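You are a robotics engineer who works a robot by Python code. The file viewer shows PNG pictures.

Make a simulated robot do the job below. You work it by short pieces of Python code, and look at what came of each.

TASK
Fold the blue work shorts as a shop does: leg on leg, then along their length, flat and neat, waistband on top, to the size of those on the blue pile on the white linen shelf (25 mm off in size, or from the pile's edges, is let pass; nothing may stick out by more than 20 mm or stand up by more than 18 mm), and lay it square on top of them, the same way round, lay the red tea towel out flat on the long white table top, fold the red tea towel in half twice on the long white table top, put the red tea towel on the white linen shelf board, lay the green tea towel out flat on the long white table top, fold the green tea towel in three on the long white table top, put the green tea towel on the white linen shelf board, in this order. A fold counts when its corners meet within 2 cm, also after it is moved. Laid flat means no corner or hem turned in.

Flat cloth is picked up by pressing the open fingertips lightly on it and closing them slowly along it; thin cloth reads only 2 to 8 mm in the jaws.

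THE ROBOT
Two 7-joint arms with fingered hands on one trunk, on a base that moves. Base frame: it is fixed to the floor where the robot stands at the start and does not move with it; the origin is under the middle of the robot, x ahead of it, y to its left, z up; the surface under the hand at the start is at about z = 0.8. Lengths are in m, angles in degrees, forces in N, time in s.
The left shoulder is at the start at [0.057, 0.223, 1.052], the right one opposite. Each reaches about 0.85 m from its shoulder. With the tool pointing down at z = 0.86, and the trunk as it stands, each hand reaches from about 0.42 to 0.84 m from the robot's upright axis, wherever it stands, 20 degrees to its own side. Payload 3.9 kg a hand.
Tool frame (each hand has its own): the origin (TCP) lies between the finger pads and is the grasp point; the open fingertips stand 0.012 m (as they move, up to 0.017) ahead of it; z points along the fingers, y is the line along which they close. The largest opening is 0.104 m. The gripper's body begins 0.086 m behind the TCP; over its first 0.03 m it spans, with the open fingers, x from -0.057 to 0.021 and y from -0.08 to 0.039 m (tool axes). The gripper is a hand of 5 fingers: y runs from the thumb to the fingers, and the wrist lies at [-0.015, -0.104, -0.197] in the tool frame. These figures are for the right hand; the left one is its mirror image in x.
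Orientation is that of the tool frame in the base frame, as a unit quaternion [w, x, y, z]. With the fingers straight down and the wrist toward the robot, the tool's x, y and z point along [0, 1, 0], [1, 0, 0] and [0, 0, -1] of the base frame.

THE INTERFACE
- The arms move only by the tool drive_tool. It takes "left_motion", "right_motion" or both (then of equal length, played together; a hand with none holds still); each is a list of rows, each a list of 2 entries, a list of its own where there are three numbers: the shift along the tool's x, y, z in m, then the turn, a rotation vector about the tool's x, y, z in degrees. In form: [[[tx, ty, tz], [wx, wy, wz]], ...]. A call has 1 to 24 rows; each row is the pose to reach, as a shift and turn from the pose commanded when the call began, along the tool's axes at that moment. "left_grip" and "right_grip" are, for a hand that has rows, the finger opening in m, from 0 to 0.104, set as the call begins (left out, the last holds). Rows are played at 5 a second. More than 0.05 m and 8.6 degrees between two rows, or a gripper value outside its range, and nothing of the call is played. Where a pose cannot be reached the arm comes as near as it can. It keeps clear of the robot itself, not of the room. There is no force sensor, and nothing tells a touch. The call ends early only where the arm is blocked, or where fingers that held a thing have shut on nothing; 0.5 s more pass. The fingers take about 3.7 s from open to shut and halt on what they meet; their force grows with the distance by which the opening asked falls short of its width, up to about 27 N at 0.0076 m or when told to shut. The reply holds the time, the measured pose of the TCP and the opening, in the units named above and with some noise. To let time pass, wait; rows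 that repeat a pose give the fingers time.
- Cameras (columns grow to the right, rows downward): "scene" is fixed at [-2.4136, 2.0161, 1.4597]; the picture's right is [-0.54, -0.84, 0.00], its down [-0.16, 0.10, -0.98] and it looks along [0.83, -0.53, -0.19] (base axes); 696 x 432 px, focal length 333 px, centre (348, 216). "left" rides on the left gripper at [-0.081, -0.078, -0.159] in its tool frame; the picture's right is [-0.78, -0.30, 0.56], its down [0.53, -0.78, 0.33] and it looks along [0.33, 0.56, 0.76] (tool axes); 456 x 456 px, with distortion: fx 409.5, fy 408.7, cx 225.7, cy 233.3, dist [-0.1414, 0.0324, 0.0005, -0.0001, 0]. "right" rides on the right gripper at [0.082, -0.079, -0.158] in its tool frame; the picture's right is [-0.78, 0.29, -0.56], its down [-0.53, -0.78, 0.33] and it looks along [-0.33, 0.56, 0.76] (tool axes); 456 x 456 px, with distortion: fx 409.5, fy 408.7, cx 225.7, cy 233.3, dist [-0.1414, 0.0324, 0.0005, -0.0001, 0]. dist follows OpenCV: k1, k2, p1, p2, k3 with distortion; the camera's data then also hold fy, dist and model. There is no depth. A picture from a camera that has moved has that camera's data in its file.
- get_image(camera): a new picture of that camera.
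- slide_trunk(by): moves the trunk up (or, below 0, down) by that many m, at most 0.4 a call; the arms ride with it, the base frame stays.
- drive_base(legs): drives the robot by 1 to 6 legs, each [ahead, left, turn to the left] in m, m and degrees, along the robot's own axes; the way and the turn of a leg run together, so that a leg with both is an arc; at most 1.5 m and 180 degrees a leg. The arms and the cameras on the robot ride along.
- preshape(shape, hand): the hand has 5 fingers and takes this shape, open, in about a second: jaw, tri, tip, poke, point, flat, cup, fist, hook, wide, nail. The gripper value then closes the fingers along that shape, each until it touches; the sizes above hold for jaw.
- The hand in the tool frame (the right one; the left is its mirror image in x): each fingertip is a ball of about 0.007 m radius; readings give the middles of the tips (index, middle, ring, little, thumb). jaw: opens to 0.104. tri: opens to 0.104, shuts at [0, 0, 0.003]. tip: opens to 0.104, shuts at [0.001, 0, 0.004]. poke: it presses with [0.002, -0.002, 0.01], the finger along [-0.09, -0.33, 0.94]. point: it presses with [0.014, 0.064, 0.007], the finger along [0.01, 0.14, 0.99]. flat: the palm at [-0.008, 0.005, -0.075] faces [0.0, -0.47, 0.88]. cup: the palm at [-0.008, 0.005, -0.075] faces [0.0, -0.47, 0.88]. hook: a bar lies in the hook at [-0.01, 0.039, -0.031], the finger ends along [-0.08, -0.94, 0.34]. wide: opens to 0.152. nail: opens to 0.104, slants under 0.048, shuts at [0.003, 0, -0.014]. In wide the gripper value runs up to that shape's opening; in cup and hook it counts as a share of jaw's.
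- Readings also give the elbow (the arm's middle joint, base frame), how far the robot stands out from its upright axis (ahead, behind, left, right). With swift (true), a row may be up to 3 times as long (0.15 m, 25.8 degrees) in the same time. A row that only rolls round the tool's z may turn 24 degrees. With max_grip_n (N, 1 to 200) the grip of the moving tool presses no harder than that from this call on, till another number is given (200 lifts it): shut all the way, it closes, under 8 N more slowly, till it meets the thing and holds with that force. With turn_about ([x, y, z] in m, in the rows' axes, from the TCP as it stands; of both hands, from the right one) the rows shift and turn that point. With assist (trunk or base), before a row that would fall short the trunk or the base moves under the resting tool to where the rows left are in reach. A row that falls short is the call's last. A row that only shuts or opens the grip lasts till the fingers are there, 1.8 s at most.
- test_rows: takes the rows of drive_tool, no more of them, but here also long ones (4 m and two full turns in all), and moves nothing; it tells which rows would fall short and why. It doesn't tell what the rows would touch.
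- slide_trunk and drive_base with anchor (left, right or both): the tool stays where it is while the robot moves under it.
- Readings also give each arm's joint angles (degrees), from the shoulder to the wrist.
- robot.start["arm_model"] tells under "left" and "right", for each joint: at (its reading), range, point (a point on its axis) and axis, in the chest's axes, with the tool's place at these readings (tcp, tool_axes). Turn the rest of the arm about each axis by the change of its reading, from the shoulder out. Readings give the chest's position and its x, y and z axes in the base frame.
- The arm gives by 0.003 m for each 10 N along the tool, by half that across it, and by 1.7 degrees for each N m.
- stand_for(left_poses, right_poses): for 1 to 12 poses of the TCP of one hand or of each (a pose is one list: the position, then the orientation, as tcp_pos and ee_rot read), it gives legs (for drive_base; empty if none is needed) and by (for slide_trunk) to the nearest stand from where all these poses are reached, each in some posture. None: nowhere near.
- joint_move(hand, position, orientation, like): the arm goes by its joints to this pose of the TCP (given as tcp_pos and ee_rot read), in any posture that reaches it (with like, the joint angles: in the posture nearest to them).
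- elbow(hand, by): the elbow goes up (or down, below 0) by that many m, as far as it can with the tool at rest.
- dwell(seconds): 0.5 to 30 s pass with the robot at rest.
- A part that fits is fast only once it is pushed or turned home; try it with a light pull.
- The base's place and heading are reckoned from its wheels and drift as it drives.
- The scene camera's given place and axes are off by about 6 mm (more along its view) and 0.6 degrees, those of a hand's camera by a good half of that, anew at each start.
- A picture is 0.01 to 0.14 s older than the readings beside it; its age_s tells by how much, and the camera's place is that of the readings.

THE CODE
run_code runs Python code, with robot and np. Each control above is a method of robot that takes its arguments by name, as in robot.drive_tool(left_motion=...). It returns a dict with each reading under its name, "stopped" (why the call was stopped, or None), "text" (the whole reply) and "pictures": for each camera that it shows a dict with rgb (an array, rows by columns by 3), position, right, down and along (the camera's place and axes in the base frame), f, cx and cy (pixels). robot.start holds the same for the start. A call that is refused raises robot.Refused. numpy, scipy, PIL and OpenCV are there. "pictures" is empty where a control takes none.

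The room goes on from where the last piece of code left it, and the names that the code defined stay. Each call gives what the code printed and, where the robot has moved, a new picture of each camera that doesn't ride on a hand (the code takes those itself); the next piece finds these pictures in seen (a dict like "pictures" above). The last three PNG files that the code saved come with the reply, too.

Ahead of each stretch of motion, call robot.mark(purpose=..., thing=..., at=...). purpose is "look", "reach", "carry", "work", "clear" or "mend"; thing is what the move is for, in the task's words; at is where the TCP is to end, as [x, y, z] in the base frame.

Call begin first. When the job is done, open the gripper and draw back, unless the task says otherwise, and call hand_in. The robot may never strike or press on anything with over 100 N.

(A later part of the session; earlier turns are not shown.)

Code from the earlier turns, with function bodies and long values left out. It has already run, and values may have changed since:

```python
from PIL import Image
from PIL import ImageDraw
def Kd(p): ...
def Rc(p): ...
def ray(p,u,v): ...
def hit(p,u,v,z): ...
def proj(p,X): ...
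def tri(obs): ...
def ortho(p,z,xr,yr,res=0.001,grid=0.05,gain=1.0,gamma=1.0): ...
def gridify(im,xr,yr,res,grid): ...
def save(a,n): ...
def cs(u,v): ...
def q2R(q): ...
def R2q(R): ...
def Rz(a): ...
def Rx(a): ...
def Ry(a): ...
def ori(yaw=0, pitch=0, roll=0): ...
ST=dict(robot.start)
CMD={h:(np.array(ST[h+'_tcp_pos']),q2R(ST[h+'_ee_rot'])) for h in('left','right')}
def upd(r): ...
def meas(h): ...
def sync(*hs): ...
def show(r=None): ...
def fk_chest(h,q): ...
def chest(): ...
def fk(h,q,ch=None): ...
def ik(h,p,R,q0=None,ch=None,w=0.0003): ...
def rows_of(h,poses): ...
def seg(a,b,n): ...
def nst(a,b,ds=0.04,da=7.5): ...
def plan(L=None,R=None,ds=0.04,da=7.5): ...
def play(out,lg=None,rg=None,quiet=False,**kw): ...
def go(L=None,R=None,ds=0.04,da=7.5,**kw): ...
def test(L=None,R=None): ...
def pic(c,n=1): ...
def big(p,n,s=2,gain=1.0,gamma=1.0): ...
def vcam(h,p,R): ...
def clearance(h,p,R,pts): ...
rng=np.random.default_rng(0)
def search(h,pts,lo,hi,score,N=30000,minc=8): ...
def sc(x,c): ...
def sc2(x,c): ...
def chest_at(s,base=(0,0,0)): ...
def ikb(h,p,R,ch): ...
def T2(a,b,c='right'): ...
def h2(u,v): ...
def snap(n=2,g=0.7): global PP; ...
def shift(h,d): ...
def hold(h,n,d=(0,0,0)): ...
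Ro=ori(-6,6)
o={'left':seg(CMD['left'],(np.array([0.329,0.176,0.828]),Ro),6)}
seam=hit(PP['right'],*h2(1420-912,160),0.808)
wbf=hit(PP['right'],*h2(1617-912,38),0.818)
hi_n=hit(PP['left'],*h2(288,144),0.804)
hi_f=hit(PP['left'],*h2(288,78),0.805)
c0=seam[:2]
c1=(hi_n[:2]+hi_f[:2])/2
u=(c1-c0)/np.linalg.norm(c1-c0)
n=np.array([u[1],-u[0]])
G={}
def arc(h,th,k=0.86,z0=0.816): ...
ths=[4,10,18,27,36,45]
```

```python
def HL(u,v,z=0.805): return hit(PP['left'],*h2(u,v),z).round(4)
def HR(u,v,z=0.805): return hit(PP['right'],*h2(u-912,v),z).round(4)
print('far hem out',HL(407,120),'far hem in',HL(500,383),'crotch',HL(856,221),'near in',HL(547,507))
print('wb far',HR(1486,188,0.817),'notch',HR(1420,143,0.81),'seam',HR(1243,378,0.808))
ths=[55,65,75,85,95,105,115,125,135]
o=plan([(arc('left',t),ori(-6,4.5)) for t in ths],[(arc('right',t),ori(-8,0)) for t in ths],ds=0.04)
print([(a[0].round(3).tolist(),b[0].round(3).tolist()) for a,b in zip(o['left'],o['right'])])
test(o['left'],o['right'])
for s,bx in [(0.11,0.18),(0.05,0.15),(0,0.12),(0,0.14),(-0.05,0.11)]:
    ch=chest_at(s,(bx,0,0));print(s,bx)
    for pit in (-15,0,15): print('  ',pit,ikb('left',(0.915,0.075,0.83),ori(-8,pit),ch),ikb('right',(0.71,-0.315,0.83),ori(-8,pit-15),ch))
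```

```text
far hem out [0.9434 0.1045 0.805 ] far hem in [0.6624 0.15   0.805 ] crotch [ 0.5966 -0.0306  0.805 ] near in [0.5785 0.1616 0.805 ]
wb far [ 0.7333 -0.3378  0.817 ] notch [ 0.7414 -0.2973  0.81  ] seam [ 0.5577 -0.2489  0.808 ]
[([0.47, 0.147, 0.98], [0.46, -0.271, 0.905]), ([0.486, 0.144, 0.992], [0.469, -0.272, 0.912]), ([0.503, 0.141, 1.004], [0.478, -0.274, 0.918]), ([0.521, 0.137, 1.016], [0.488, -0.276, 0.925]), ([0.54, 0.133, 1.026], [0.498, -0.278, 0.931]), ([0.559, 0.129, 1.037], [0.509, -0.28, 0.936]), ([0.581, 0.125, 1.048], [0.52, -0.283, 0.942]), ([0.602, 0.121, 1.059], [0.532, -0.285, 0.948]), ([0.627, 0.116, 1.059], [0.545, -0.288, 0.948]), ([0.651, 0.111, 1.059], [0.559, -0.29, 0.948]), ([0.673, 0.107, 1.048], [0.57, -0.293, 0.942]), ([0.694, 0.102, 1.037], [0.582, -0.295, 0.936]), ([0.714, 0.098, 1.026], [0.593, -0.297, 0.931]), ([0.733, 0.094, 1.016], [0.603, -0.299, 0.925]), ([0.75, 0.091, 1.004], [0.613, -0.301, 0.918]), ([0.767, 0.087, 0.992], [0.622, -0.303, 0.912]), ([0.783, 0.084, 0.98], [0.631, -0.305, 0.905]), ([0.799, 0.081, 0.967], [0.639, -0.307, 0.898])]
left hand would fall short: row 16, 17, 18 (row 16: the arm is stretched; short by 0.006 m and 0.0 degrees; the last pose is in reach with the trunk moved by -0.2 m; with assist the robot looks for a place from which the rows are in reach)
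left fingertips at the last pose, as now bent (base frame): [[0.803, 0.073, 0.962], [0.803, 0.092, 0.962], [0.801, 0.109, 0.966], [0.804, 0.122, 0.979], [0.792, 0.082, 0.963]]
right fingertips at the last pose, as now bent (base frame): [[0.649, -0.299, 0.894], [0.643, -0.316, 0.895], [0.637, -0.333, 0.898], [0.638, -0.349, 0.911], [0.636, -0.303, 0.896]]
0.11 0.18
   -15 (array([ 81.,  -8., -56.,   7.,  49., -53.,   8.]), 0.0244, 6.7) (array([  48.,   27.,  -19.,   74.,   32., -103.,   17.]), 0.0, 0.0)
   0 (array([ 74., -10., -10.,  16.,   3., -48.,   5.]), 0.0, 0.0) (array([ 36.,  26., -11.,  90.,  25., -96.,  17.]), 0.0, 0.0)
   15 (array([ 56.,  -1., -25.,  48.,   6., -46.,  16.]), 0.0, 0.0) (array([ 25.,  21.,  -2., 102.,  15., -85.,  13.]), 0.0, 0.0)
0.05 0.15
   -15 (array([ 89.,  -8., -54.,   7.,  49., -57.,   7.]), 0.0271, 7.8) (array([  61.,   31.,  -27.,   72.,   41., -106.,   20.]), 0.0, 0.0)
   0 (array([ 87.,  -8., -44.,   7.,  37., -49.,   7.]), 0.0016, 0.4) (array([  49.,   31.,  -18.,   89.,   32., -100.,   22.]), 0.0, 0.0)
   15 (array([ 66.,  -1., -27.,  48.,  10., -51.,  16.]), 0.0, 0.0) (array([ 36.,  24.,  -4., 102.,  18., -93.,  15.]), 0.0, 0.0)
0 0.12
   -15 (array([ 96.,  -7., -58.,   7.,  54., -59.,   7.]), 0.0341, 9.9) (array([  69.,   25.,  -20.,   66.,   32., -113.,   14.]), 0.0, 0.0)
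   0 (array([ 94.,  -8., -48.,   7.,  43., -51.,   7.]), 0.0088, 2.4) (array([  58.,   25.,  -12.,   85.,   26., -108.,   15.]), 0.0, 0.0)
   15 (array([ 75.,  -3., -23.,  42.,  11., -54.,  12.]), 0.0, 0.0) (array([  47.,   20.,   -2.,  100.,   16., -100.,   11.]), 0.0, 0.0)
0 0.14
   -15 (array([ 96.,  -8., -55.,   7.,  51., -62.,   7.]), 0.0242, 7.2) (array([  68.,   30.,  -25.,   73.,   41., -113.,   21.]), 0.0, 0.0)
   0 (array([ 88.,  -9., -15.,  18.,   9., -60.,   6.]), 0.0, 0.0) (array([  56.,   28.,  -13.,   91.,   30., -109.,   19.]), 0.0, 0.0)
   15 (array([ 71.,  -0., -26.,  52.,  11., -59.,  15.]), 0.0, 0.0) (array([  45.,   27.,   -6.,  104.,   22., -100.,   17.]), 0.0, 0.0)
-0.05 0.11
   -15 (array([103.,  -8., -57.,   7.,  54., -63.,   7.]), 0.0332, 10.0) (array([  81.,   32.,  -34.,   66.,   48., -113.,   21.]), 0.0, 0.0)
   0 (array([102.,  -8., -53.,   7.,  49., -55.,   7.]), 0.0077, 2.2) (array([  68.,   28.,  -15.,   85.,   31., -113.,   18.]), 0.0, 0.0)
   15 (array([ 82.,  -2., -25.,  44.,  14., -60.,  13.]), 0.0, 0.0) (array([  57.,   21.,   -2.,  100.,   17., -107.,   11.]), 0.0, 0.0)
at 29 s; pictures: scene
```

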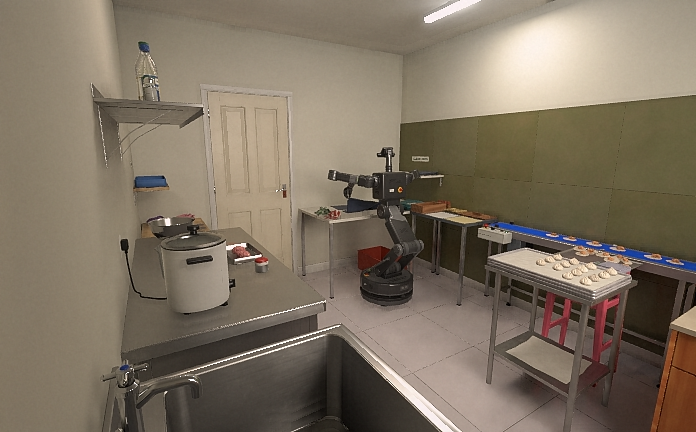

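```python
S1=pic('scene',5)
def overlay(p,box,s,pts,name,g=0.7):
    im=((p['rgb']/255.)**g*255).astype(np.uint8)
    I=Image.fromarray(im).crop(box).resize(((box[2]-box[0])*s,(box[3]-box[1])*s),Image.BICUBIC);D=ImageDraw.Draw(I)
    for X,col,t in pts:
        u,v=proj(p,X)[0];u=(u+.5-box[0])*s;v=(v+.5-box[1])*s
        if np.isfinite(u): D.ellipse([u-3,v-3,u+3,v+3],fill=col);D.text((u+4,v-4),t,fill=col)
    I.save(name)
pts=[(meas('left')[0],'red','L'),(ST['left_elbow'],'red','Le'),(np.array(ST['chest position'])+[0.0386,0.2229,0],'red','Ls'),((0.25,0.49,0.8),'lime','tNL'),((0.1855,-0.5975,1.16),'lime','sh'),((0.1705,-0.9374,1.16),'lime','shw')]
for x in(-0.1,-0.05,0,0.05,0.1):
    for z in(0.8,0.88): pts.append(((x,0.08,z),'yellow','%.2f'%x if z==0.8 else ''))
overlay(S1,(315,150,455,310),8,pts,'s.png')
```

```text
at 29 s; pictures: s.png
```

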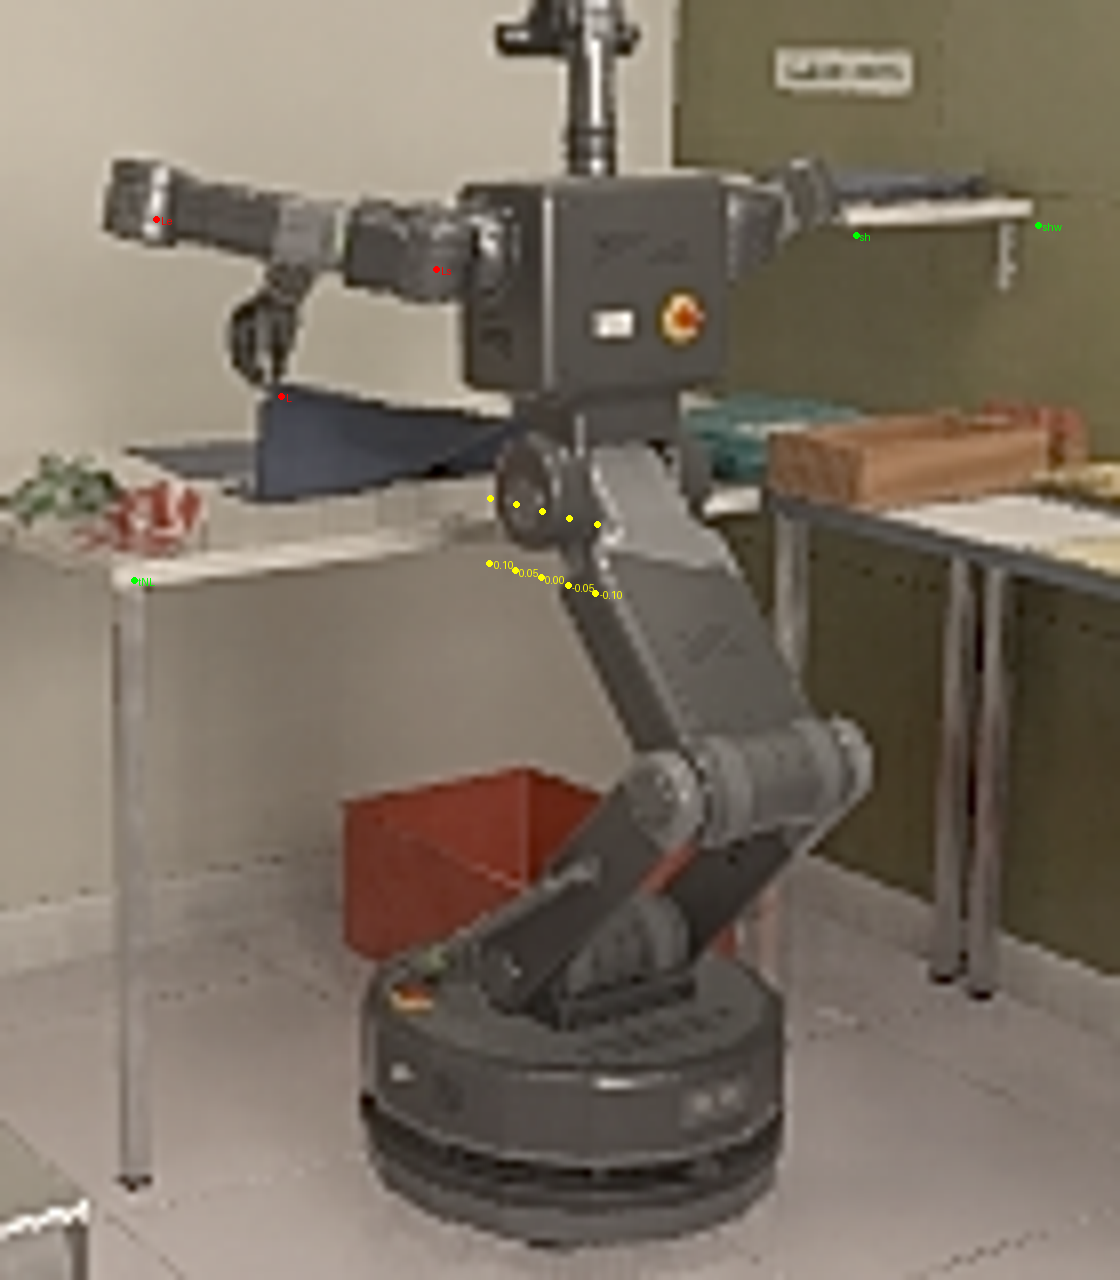

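```python
ths=[55,65,75,85,95,105]
go([(arc('left',t),ori(-8,3)) for t in ths],[(arc('right',t),ori(-10,0)) for t in ths],ds=0.05)
r=robot.drive_base(legs=[[0.18,0.02,0]],anchor='both');upd(r);show();print(ST['left_elbow'],ST['right_elbow'],ST['stands out'])
snap();
```

```text
t 31.9 stop None base [0.0028, 0.0014, -0.1] chest [-0.0153, -0.0011, 1.172] trunk [-0.286, 0.105]
  left [0.6957 0.1011 1.0362] err [ 0.0014 -0.0011 -0.0011] 0.2 gap 0.0 q [103.8, 18.1, -101.6, 58.1, 80.0, -55.7, 38.1]
  right [ 0.5828 -0.2953  0.9349] err [ 0.0006 -0.0001 -0.0016] 0.2 gap 0.0013 q [105.6, 50.7, -115.5, 93.9, 62.6, -54.2, 66.1]
t 36.9 stop None base [0.1761, 0.0168, 0.1] chest [0.1612, 0.0175, 1.1717] trunk [-0.286, 0.105]
  left [0.6934 0.0991 1.0362] err [-0.0009 -0.0031 -0.0011] 0.3 gap 0.0 q [113.5, 33.9, -105.4, 108.4, 67.1, -66.5, 74.0]
  right [ 0.5809 -0.2966  0.9353] err [-0.0013 -0.0014 -0.0012] 0.2 gap 0.0013 q [110.2, 78.0, -117.7, 132.6, 49.5, -66.6, 74.9]
[0.4659, 0.408, 1.268] [0.284, -0.521, 1.188] [0.56, 0.38, 0.46, 0.61]
at 37 s; pictures: scene, h.png
```

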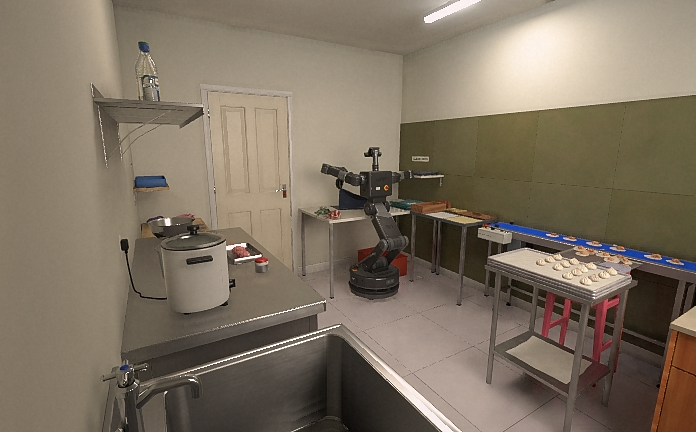

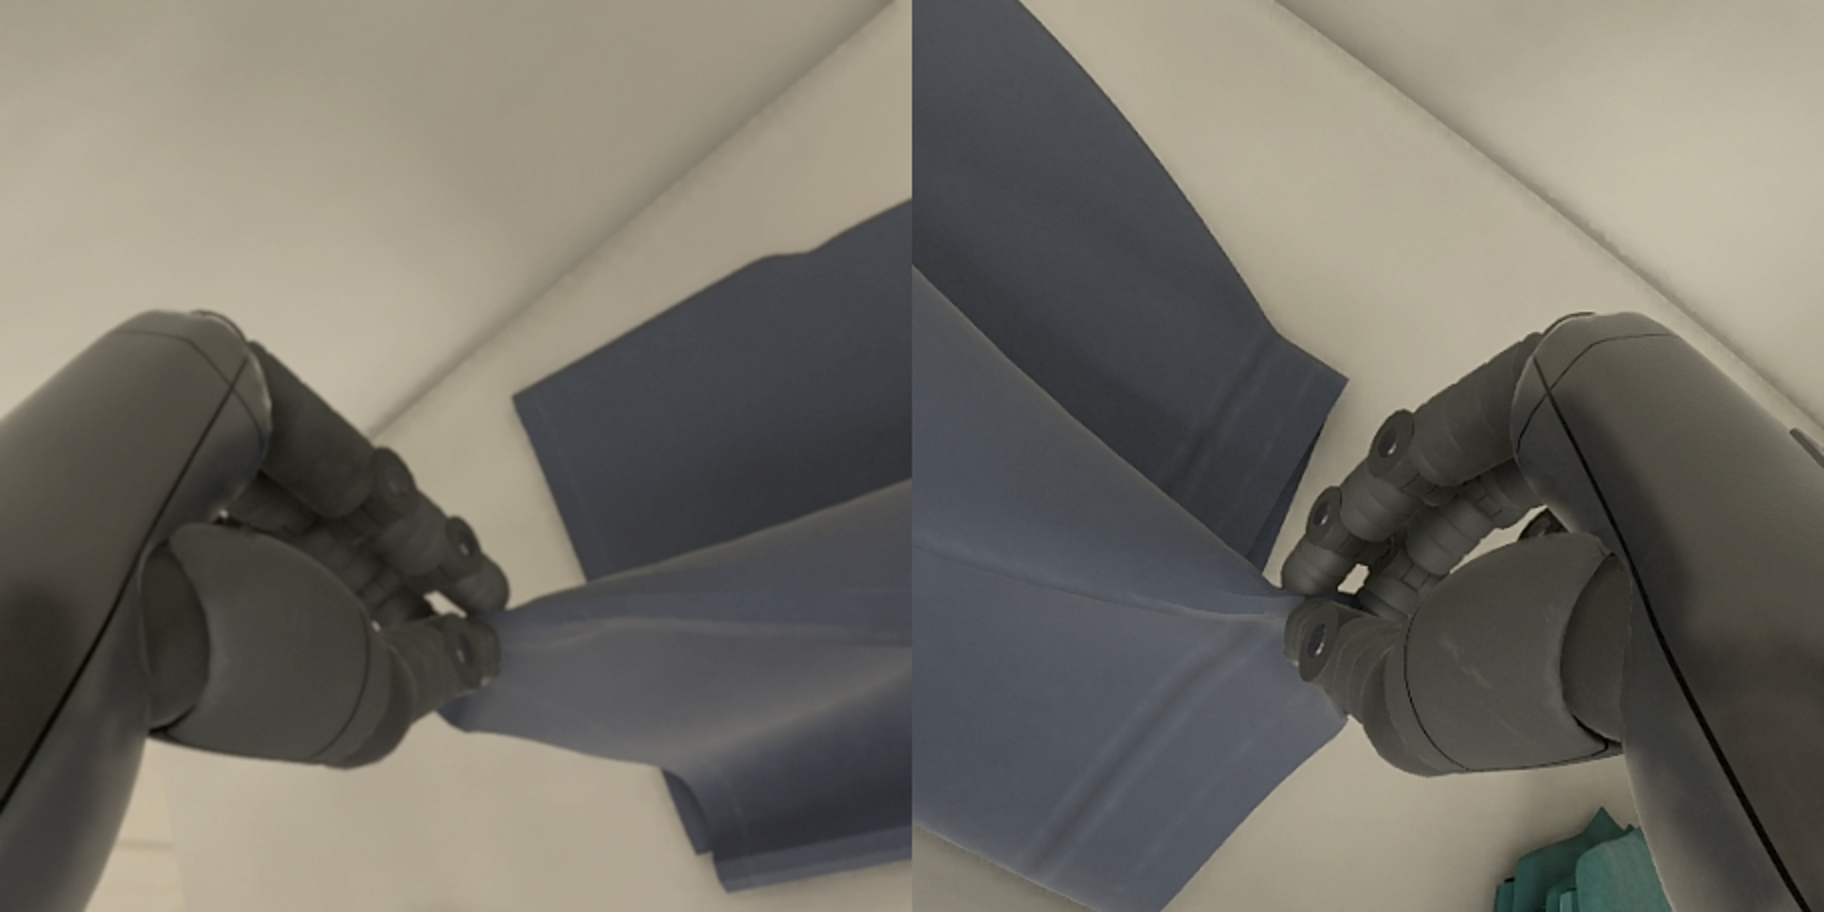

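```python
fh=HL(512,397);fw=HR(1349,380,0.817)
print('far hem out',fh,'far in',HL(697,853),'near in',HL(728,890),'near in',HL(712,852),'hip',HL(775,254))
print('wb far',fw,'notch',HR(1277,332,0.81))
u=np.array([0.165,0.986]);n=np.array([u[1],-u[0]])
Lt=np.r_[fh[:2]-0.026*u-0.016*n,0.826];Rt=np.r_[fw[:2]+0.022*u-0.012*n,0.832]
print(Lt,Rt,arc('left',180),arc('right',180))
def arc2(h,th,T):
    w=(th-105)/75;return arc(h,th)+(T-arc(h,180))*w
ths=[115,125,135,145,155,165]
o=plan([(arc2('left',t,Lt),ori(-9,3)) for t in ths]+[(Lt,ori(-9,0))],[(arc2('right',t,Rt),ori(-10,-20*(t-105)/75)) for t in ths]+[(Rt,ori(-10,-20))],ds=0.05)
test(o['left'],o['right'])
print(HL(895,0,0.8),HL(380,425,0.8))
```

```text
far hem out [0.9403 0.1028 0.805 ] far in [0.6597 0.1484 0.805 ] near in [0.6396 0.1445 0.805 ] near in [0.6566 0.1421 0.805 ] hip [ 0.8904 -0.0681  0.805 ]
wb far [ 0.7324 -0.3397  0.817 ] notch [ 0.7431 -0.3026  0.81  ]
[0.920234 0.079804 0.826   ] [ 0.724198 -0.316028  0.832   ] [0.91889842 0.06689942 0.816     ] [ 0.70449444 -0.31436398  0.816     ]
left hand would fall short: row 8 (row 8: the arm is stretched; short by 0.02 m and 1.0 degrees; the last pose is in reach with the trunk moved by -0.15 m; with assist the robot looks for a place from which the rows are in reach)
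left fingertips at the last pose, as now bent (base frame): [[0.921, 0.07, 0.82], [0.922, 0.089, 0.82], [0.921, 0.105, 0.824], [0.926, 0.119, 0.837], [0.911, 0.08, 0.822]]
right fingertips at the last pose, as now bent (base frame): [[0.73, -0.31, 0.825], [0.725, -0.328, 0.827], [0.719, -0.344, 0.831], [0.723, -0.361, 0.842], [0.719, -0.315, 0.831]]
[ 0.983  -0.2411  0.8   ] [1.0089 0.1949 0.8   ]
at 37 s; pictures: scene
```

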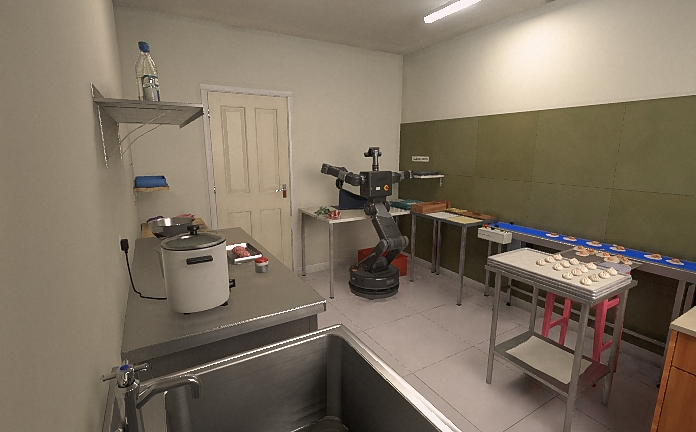

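```python
Lt[:2]-=0.004*n; Rt[:2]-=0.006*n
ths=[115,125,135,145,155,165]
o=plan([(arc2('left',t,Lt),ori(-9,3+7*(t-105)/60)) for t in ths],[(arc2('right',t,Rt),ori(-10,-20*(t-105)/75)) for t in ths],ds=0.03)
r=test(o['left']+[(Lt,ori(-9,10))],o['right']+[(Rt,ori(-10,-20))])
if r['text'].startswith('every'):
    play(o);print(ST['left_elbow'],ST['right_elbow']);snap()
```

```text
every row is in reach
left fingertips at the last pose, as now bent (base frame): [[0.918, 0.07, 0.821], [0.919, 0.089, 0.821], [0.917, 0.106, 0.824], [0.92, 0.12, 0.838], [0.907, 0.08, 0.821]]
right fingertips at the last pose, as now bent (base frame): [[0.724, -0.31, 0.825], [0.719, -0.327, 0.827], [0.713, -0.343, 0.831], [0.717, -0.36, 0.842], [0.713, -0.314, 0.831]]
t 40.9 stop None base [0.1762, 0.0169, 0.1] chest [0.1624, 0.0175, 1.1715] trunk [-0.286, 0.105]
  left [0.8764 0.0822 0.8823] err [-0.002 -0.002 -0.001] 0.4 gap 0.0 q [90.5, 14.6, -109.9, 59.9, 56.5, -38.5, 61.1]
  right [ 0.6922 -0.3123  0.8612] err [-0.0024 -0.0009  0.0001] 0.3 gap 0.0015 q [100.4, 55.5, -117.6, 92.6, 75.4, -54.9, 54.0]
[0.522, 0.306, 1.153] [0.399, -0.464, 1.189]
at 41 s; pictures: scene, h.png
```

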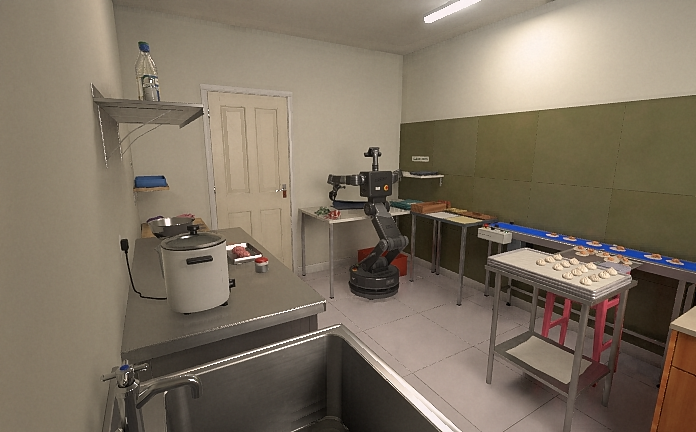

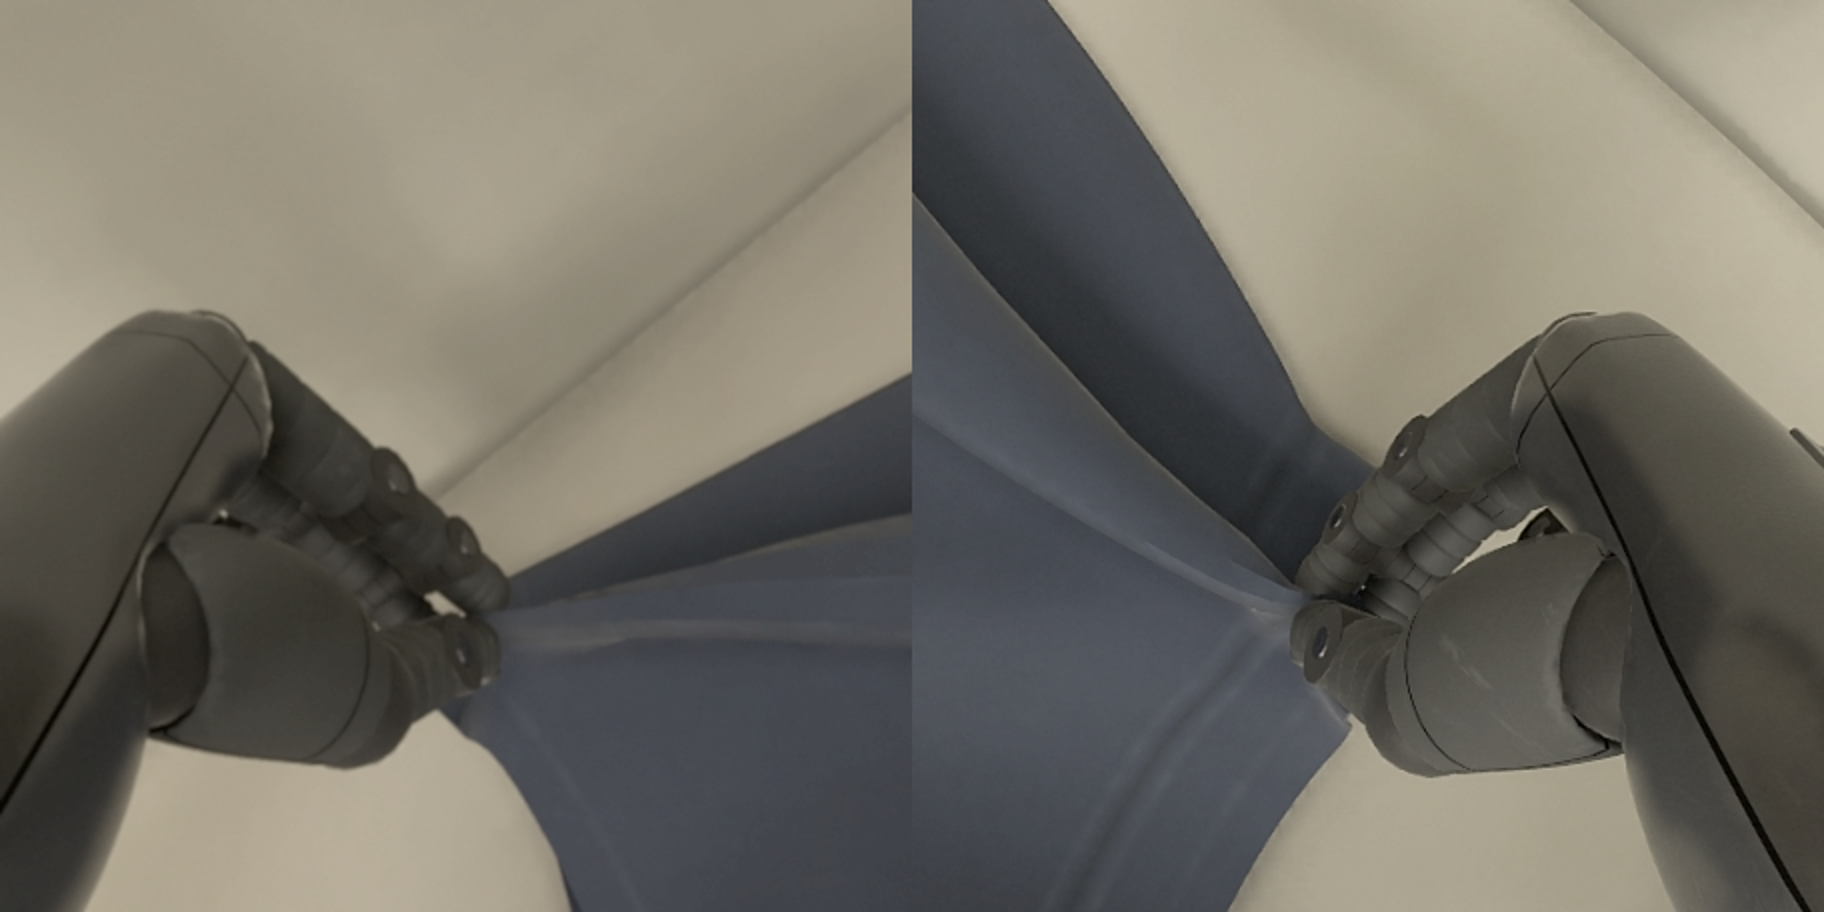

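```python
Lt=np.array([0.917,0.081,0.824]);Rt=np.array([0.720,-0.313,0.829])
go([(Lt+[-0.012,0,0.02],ori(-9,10)),(Lt,ori(-9,10))],[(Rt+[-0.008,0,0.012],ori(-10,-19)),(Rt,ori(-10,-20))],ds=0.018)
snap();Pa=PP
robot.mark(purpose='clear',thing='blue work shorts',at=[0.72,-0.31,0.9])
play({'left':hold('left',5,(0.006,0,0.001)),'right':hold('right',5,(0.008,0,0.001))},lg=0.028,rg=0.028)
Image.open('h.png').save('h0.png');snap();
```

```text
t 43.3 stop None base [0.1762, 0.0169, 0.1] chest [0.1627, 0.017, 1.1715] trunk [-0.286, 0.105]
  left [0.9147 0.0789 0.8233] err [-0.0023 -0.0021 -0.0007] 0.4 gap 0.0 q [80.5, 3.0, -106.2, 31.8, 67.4, -29.5, 41.1]
  right [ 0.718  -0.3145  0.8287] err [-0.002  -0.0015 -0.0003] 0.3 gap 0.0015 q [94.6, 49.0, -115.9, 79.5, 82.9, -53.4, 45.6]
t 44.8 stop None base [0.1762, 0.0169, 0.1] chest [0.1631, 0.0171, 1.1715] trunk [-0.286, 0.105]
  left [0.9206 0.079  0.8241] err [-0.0024 -0.002  -0.0009] 0.4 gap 0.0293 q [79.7, 1.0, -104.5, 27.2, 70.4, -29.2, 35.9]
  right [ 0.7264 -0.3141  0.8292] err [-0.0016 -0.0011 -0.0008] 0.2 gap 0.03 q [94.1, 47.4, -115.4, 76.9, 83.9, -54.1, 44.1]
at 45 s; pictures: scene, h0.png, h.png
```

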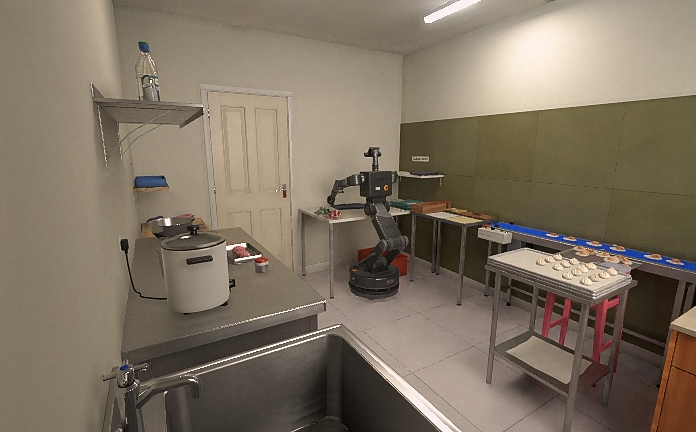

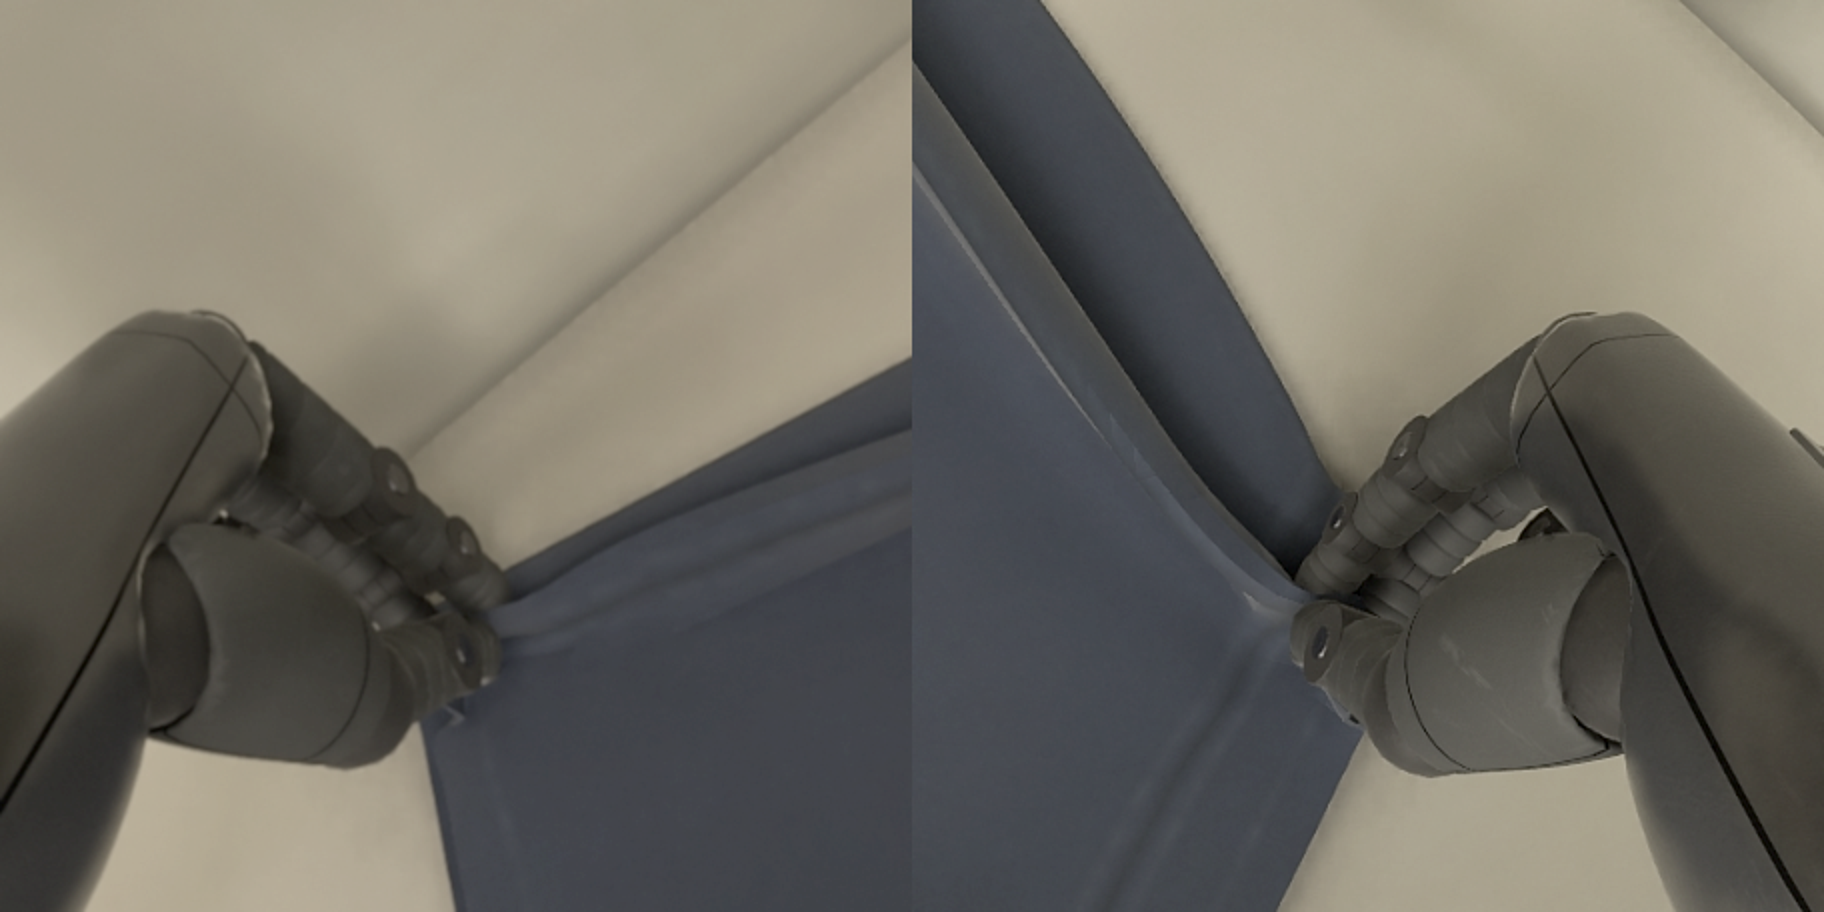

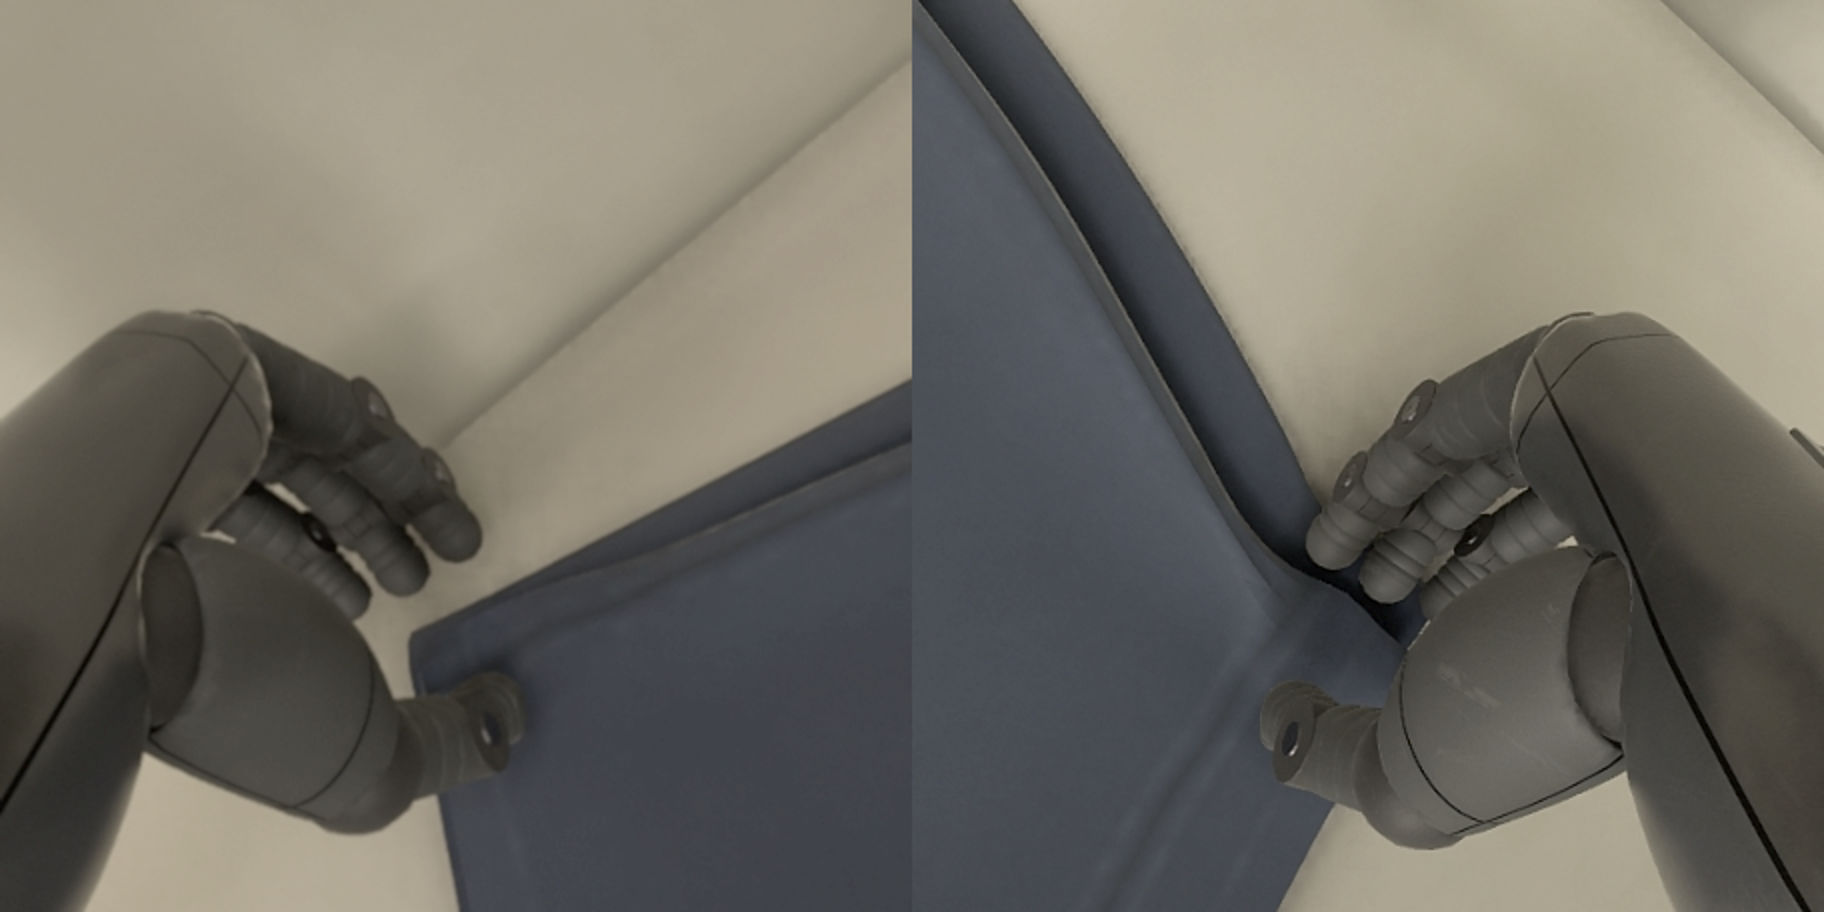

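```python
sync()
pts=[(0.95,0.11,.8),(0.62,0.17,.8),(0.53,-0.31,.8),(0.74,-0.35,.8),(0.9,-0.07,.8),(0.7,0.22,.8)]
c=[]
for p in [(0.62,0.15,1.25),(0.62,0.2,1.25),(0.66,0.22,1.22),(0.66,0.15,1.2),(0.7,0.2,1.25),(0.6,0.2,1.3)]:
    for o in [(-20,-20,-18),(-10,-20,-25),(-20,-15,-25),(0,-20,-30),(-10,-15,-30),(-30,-20,-18)]:
        cl=clearance('left',np.array(p),ori(*o),pts)
        if cl>0: c.append((cl,p,o,ik('left',np.array(p),ori(*o))))
for x in sorted(c,key=lambda t:-t[0])[:8]:print(x)
```

```text
at 45 s; pictures: none, as the robot has not moved
```

```python
def look_for(h,pts,lo,hi,N=8000,minc=5,k=5,tgt=None,near=None,wn=0.0):
    pts=np.array(pts);tgt=pts.mean(0) if tgt is None else np.array(tgt);res=[]
    for i in range(N):
        x=rng.uniform(lo,hi);R=ori(*x[3:]);c=clearance(h,x[:3],R,pts)
        if c>minc:
            d=vcam(h,x[:3],R)['position']-tgt
            s=d[2]/np.linalg.norm(d)-0.4*np.linalg.norm(d)-0.001*np.abs(x[4:]).sum()
            if near is not None:s-=wn*np.linalg.norm(x[:3]-near)
            res.append((s,x,c))
    res.sort(key=lambda t:-t[0]);out=[]
    for s,x,c in res[:120]:
        x=np.r_[x[:3].round(3),x[3:].round(0)]
        pose=(x[:3],ori(*x[3:]))
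        q,e,ea=ik(h,*pose)
        if e<0.002 and ea<0.5:
            print(round(s,3),x.tolist(),round(c),q,vcam(h,*pose)['position'].round(2));out.append(pose)
            if len(out)>=k:break
    print(len(res));return out
V=look_for('left',pts,[0.5,0.0,1.1,-70,-30,-35],[0.8,0.4,1.45,20,10,10],N=15000)
```

```text
0.655 [0.663, 0.004, 1.327, -58.0, -24.0, 7.0] 7 [ 131.  -12.  -78.   19.  101. -111.  -23.] [ 0.57 -0.04  1.49]
0.631 [0.649, 0.087, 1.337, -64.0, -14.0, 8.0] 7 [ 129.   15.  -75.   57.  109. -103.  -15.] [0.54 0.08 1.5 ]
0.631 [0.639, 0.108, 1.372, -51.0, -19.0, -1.0] 6 [ 134.    9.  -82.   38.  113. -113.   -9.] [0.56 0.08 1.55]
0.624 [0.644, 0.113, 1.345, -69.0, -11.0, 3.0] 21 [ 127.   19.  -72.   55.  112. -106.  -19.] [0.54 0.13 1.51]
0.624 [0.632, 0.084, 1.377, -65.0, -8.0, 2.0] 18 [ 130.   15.  -70.   50.  112. -106.  -14.] [0.53 0.1  1.54]
121
at 45 s; pictures: none, as the robot has not moved
```

```python
Lw=[shift('left',(-0.005,0,0.05)),(np.array([0.644,0.113,1.345]),ori(-66,-12,3))]
Rw=[shift('right',(0,0,0.05)),(np.array([0.65,-0.33,0.98]),ori(60,0,0))]
o=plan(Lw,Rw,ds=[0.025,0.045]);r=test(o['left'],o['right'])
def omap(p,xr,yr,z=0.808,res=0.0006,name='m.png',grid=0.05,gamma=0.6): save(ortho(p,z,xr,yr,res,grid,gamma=gamma),name)
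if r['text'].startswith('every'):
    robot.mark(purpose='clear',thing='blue work shorts',at=[0.65,-0.33,0.98])
    play(o,rg=0.05);print(ST['left_elbow'],ST['right_elbow']);snap(4)
    omap(PP['left'],(0.48,1.02),(-0.42,0.25))
```

```text
every row is in reach
left fingertips at the last pose, as now bent (base frame): [[0.646, 0.092, 1.337], [0.662, 0.099, 1.337], [0.677, 0.104, 1.342], [0.692, 0.107, 1.354], [0.634, 0.133, 1.347]]
right fingertips at the last pose, as now bent (base frame): [[0.654, -0.309, 0.977], [0.669, -0.318, 0.978], [0.683, -0.326, 0.981], [0.698, -0.331, 0.993], [0.638, -0.349, 0.978]]
t 49.3 stop None base [0.1762, 0.0169, 0.1] chest [0.1613, 0.0172, 1.1722] trunk [-0.286, 0.105]
  left [0.6435 0.113  1.3451] err [-0.0005  0.      0.0001] 0.4 gap 0.0293 q [132.1, 19.3, -83.2, 54.8, 119.7, -101.8, -18.6]
  right [ 0.649  -0.3307  0.9811] err [-0.001  -0.0007  0.0011] 0.2 gap 0.0498 q [100.4, 72.4, -98.7, 92.4, 118.7, -61.5, -47.5]
[0.441, 0.331, 1.375] [0.316, -0.511, 1.185]
at 49 s; pictures: scene, h.png, m.png
```

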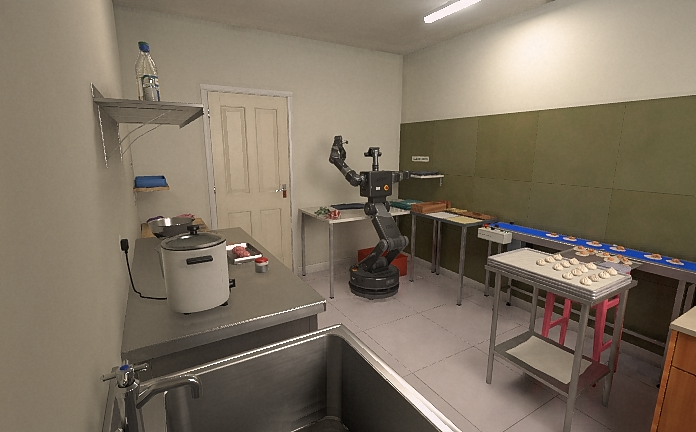

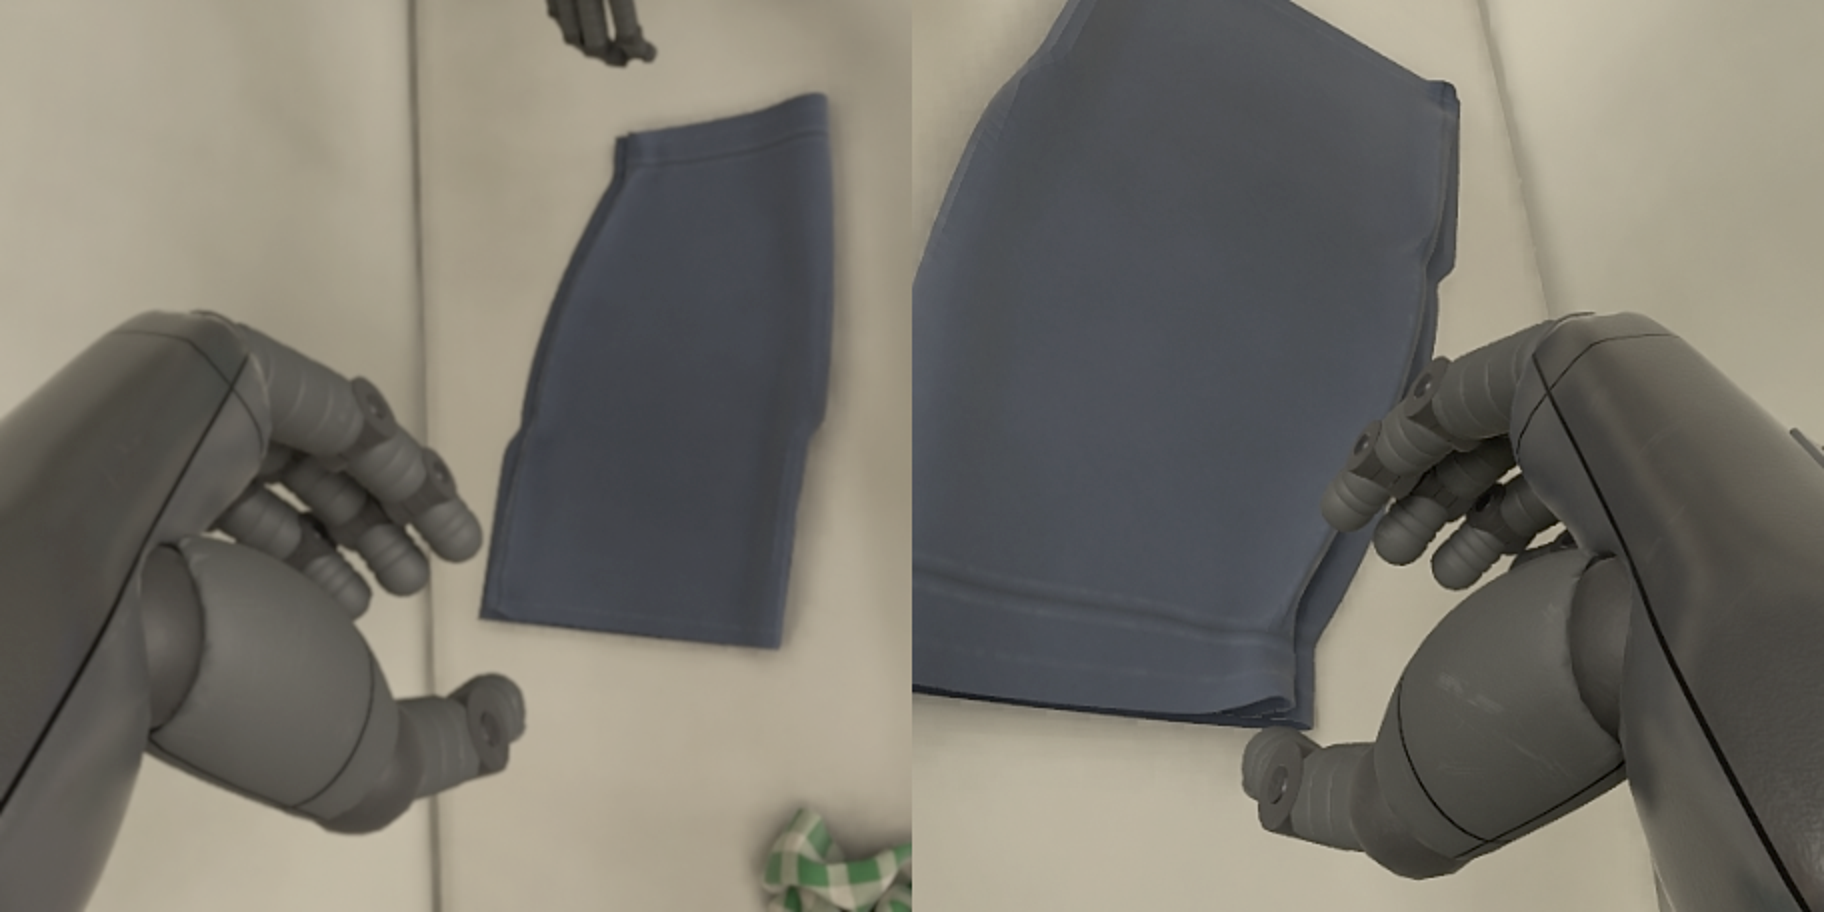

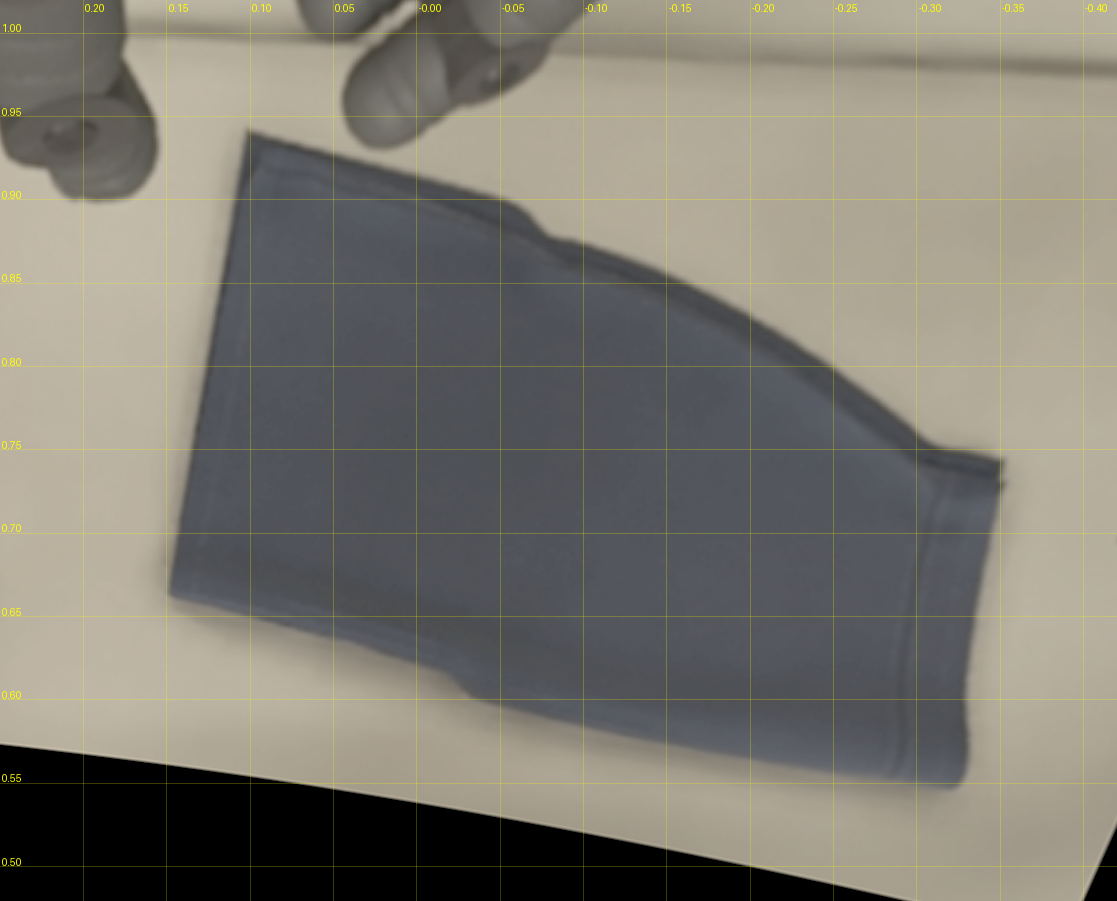

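```python
def TT(a,b): 
    X,e=tri([(PP['left'],*h2(*a)),(PP['right'],*h2(b[0]-912,b[1]))]);return X.round(4),e
print('wb outer bottom',TT((617,136),(1313,727)),'wb outer top',TT((631,132),(1288,697)))
print('hem outer',TT((479,619),(1460,97)),'hip notch',TT((521,425),(1439,283)),'crotch step',TT((811,433),(1030,65)))
def crop(p,box,s,name,gain=1.6,g=0.8):
    im=(np.clip(p['rgb']/255.*gain,0,1)**g*255).astype(np.uint8)
    Image.fromarray(im).crop(box).resize(((box[2]-box[0])*s,(box[3]-box[1])*s),Image.BICUBIC).save(name)
crop(PP['right'],(0,0,300,400),3,'r.png',2.2);crop(PP['left'],(225,30,440,340),4,'l.png',2.2)
omap(PP['right'],(0.55,0.95),(-0.42,0.2),z=0.812)
```

```text
wb outer bottom (array([ 0.7396, -0.3511,  0.8073]), [0.0032, 0.0032]) wb outer top (array([ 0.7195, -0.338 ,  0.8248]), [0.0042, 0.0042])
hem outer (array([0.9379, 0.1043, 0.8051]), [0.0044, 0.0044]) hip notch (array([ 0.8775, -0.0811,  0.8007]), [0.0035, 0.0035]) crotch step (array([ 0.609, -0.021,  0.817]), [0.0036, 0.0036])
at 49 s; pictures: r.png, l.png, m.png
```

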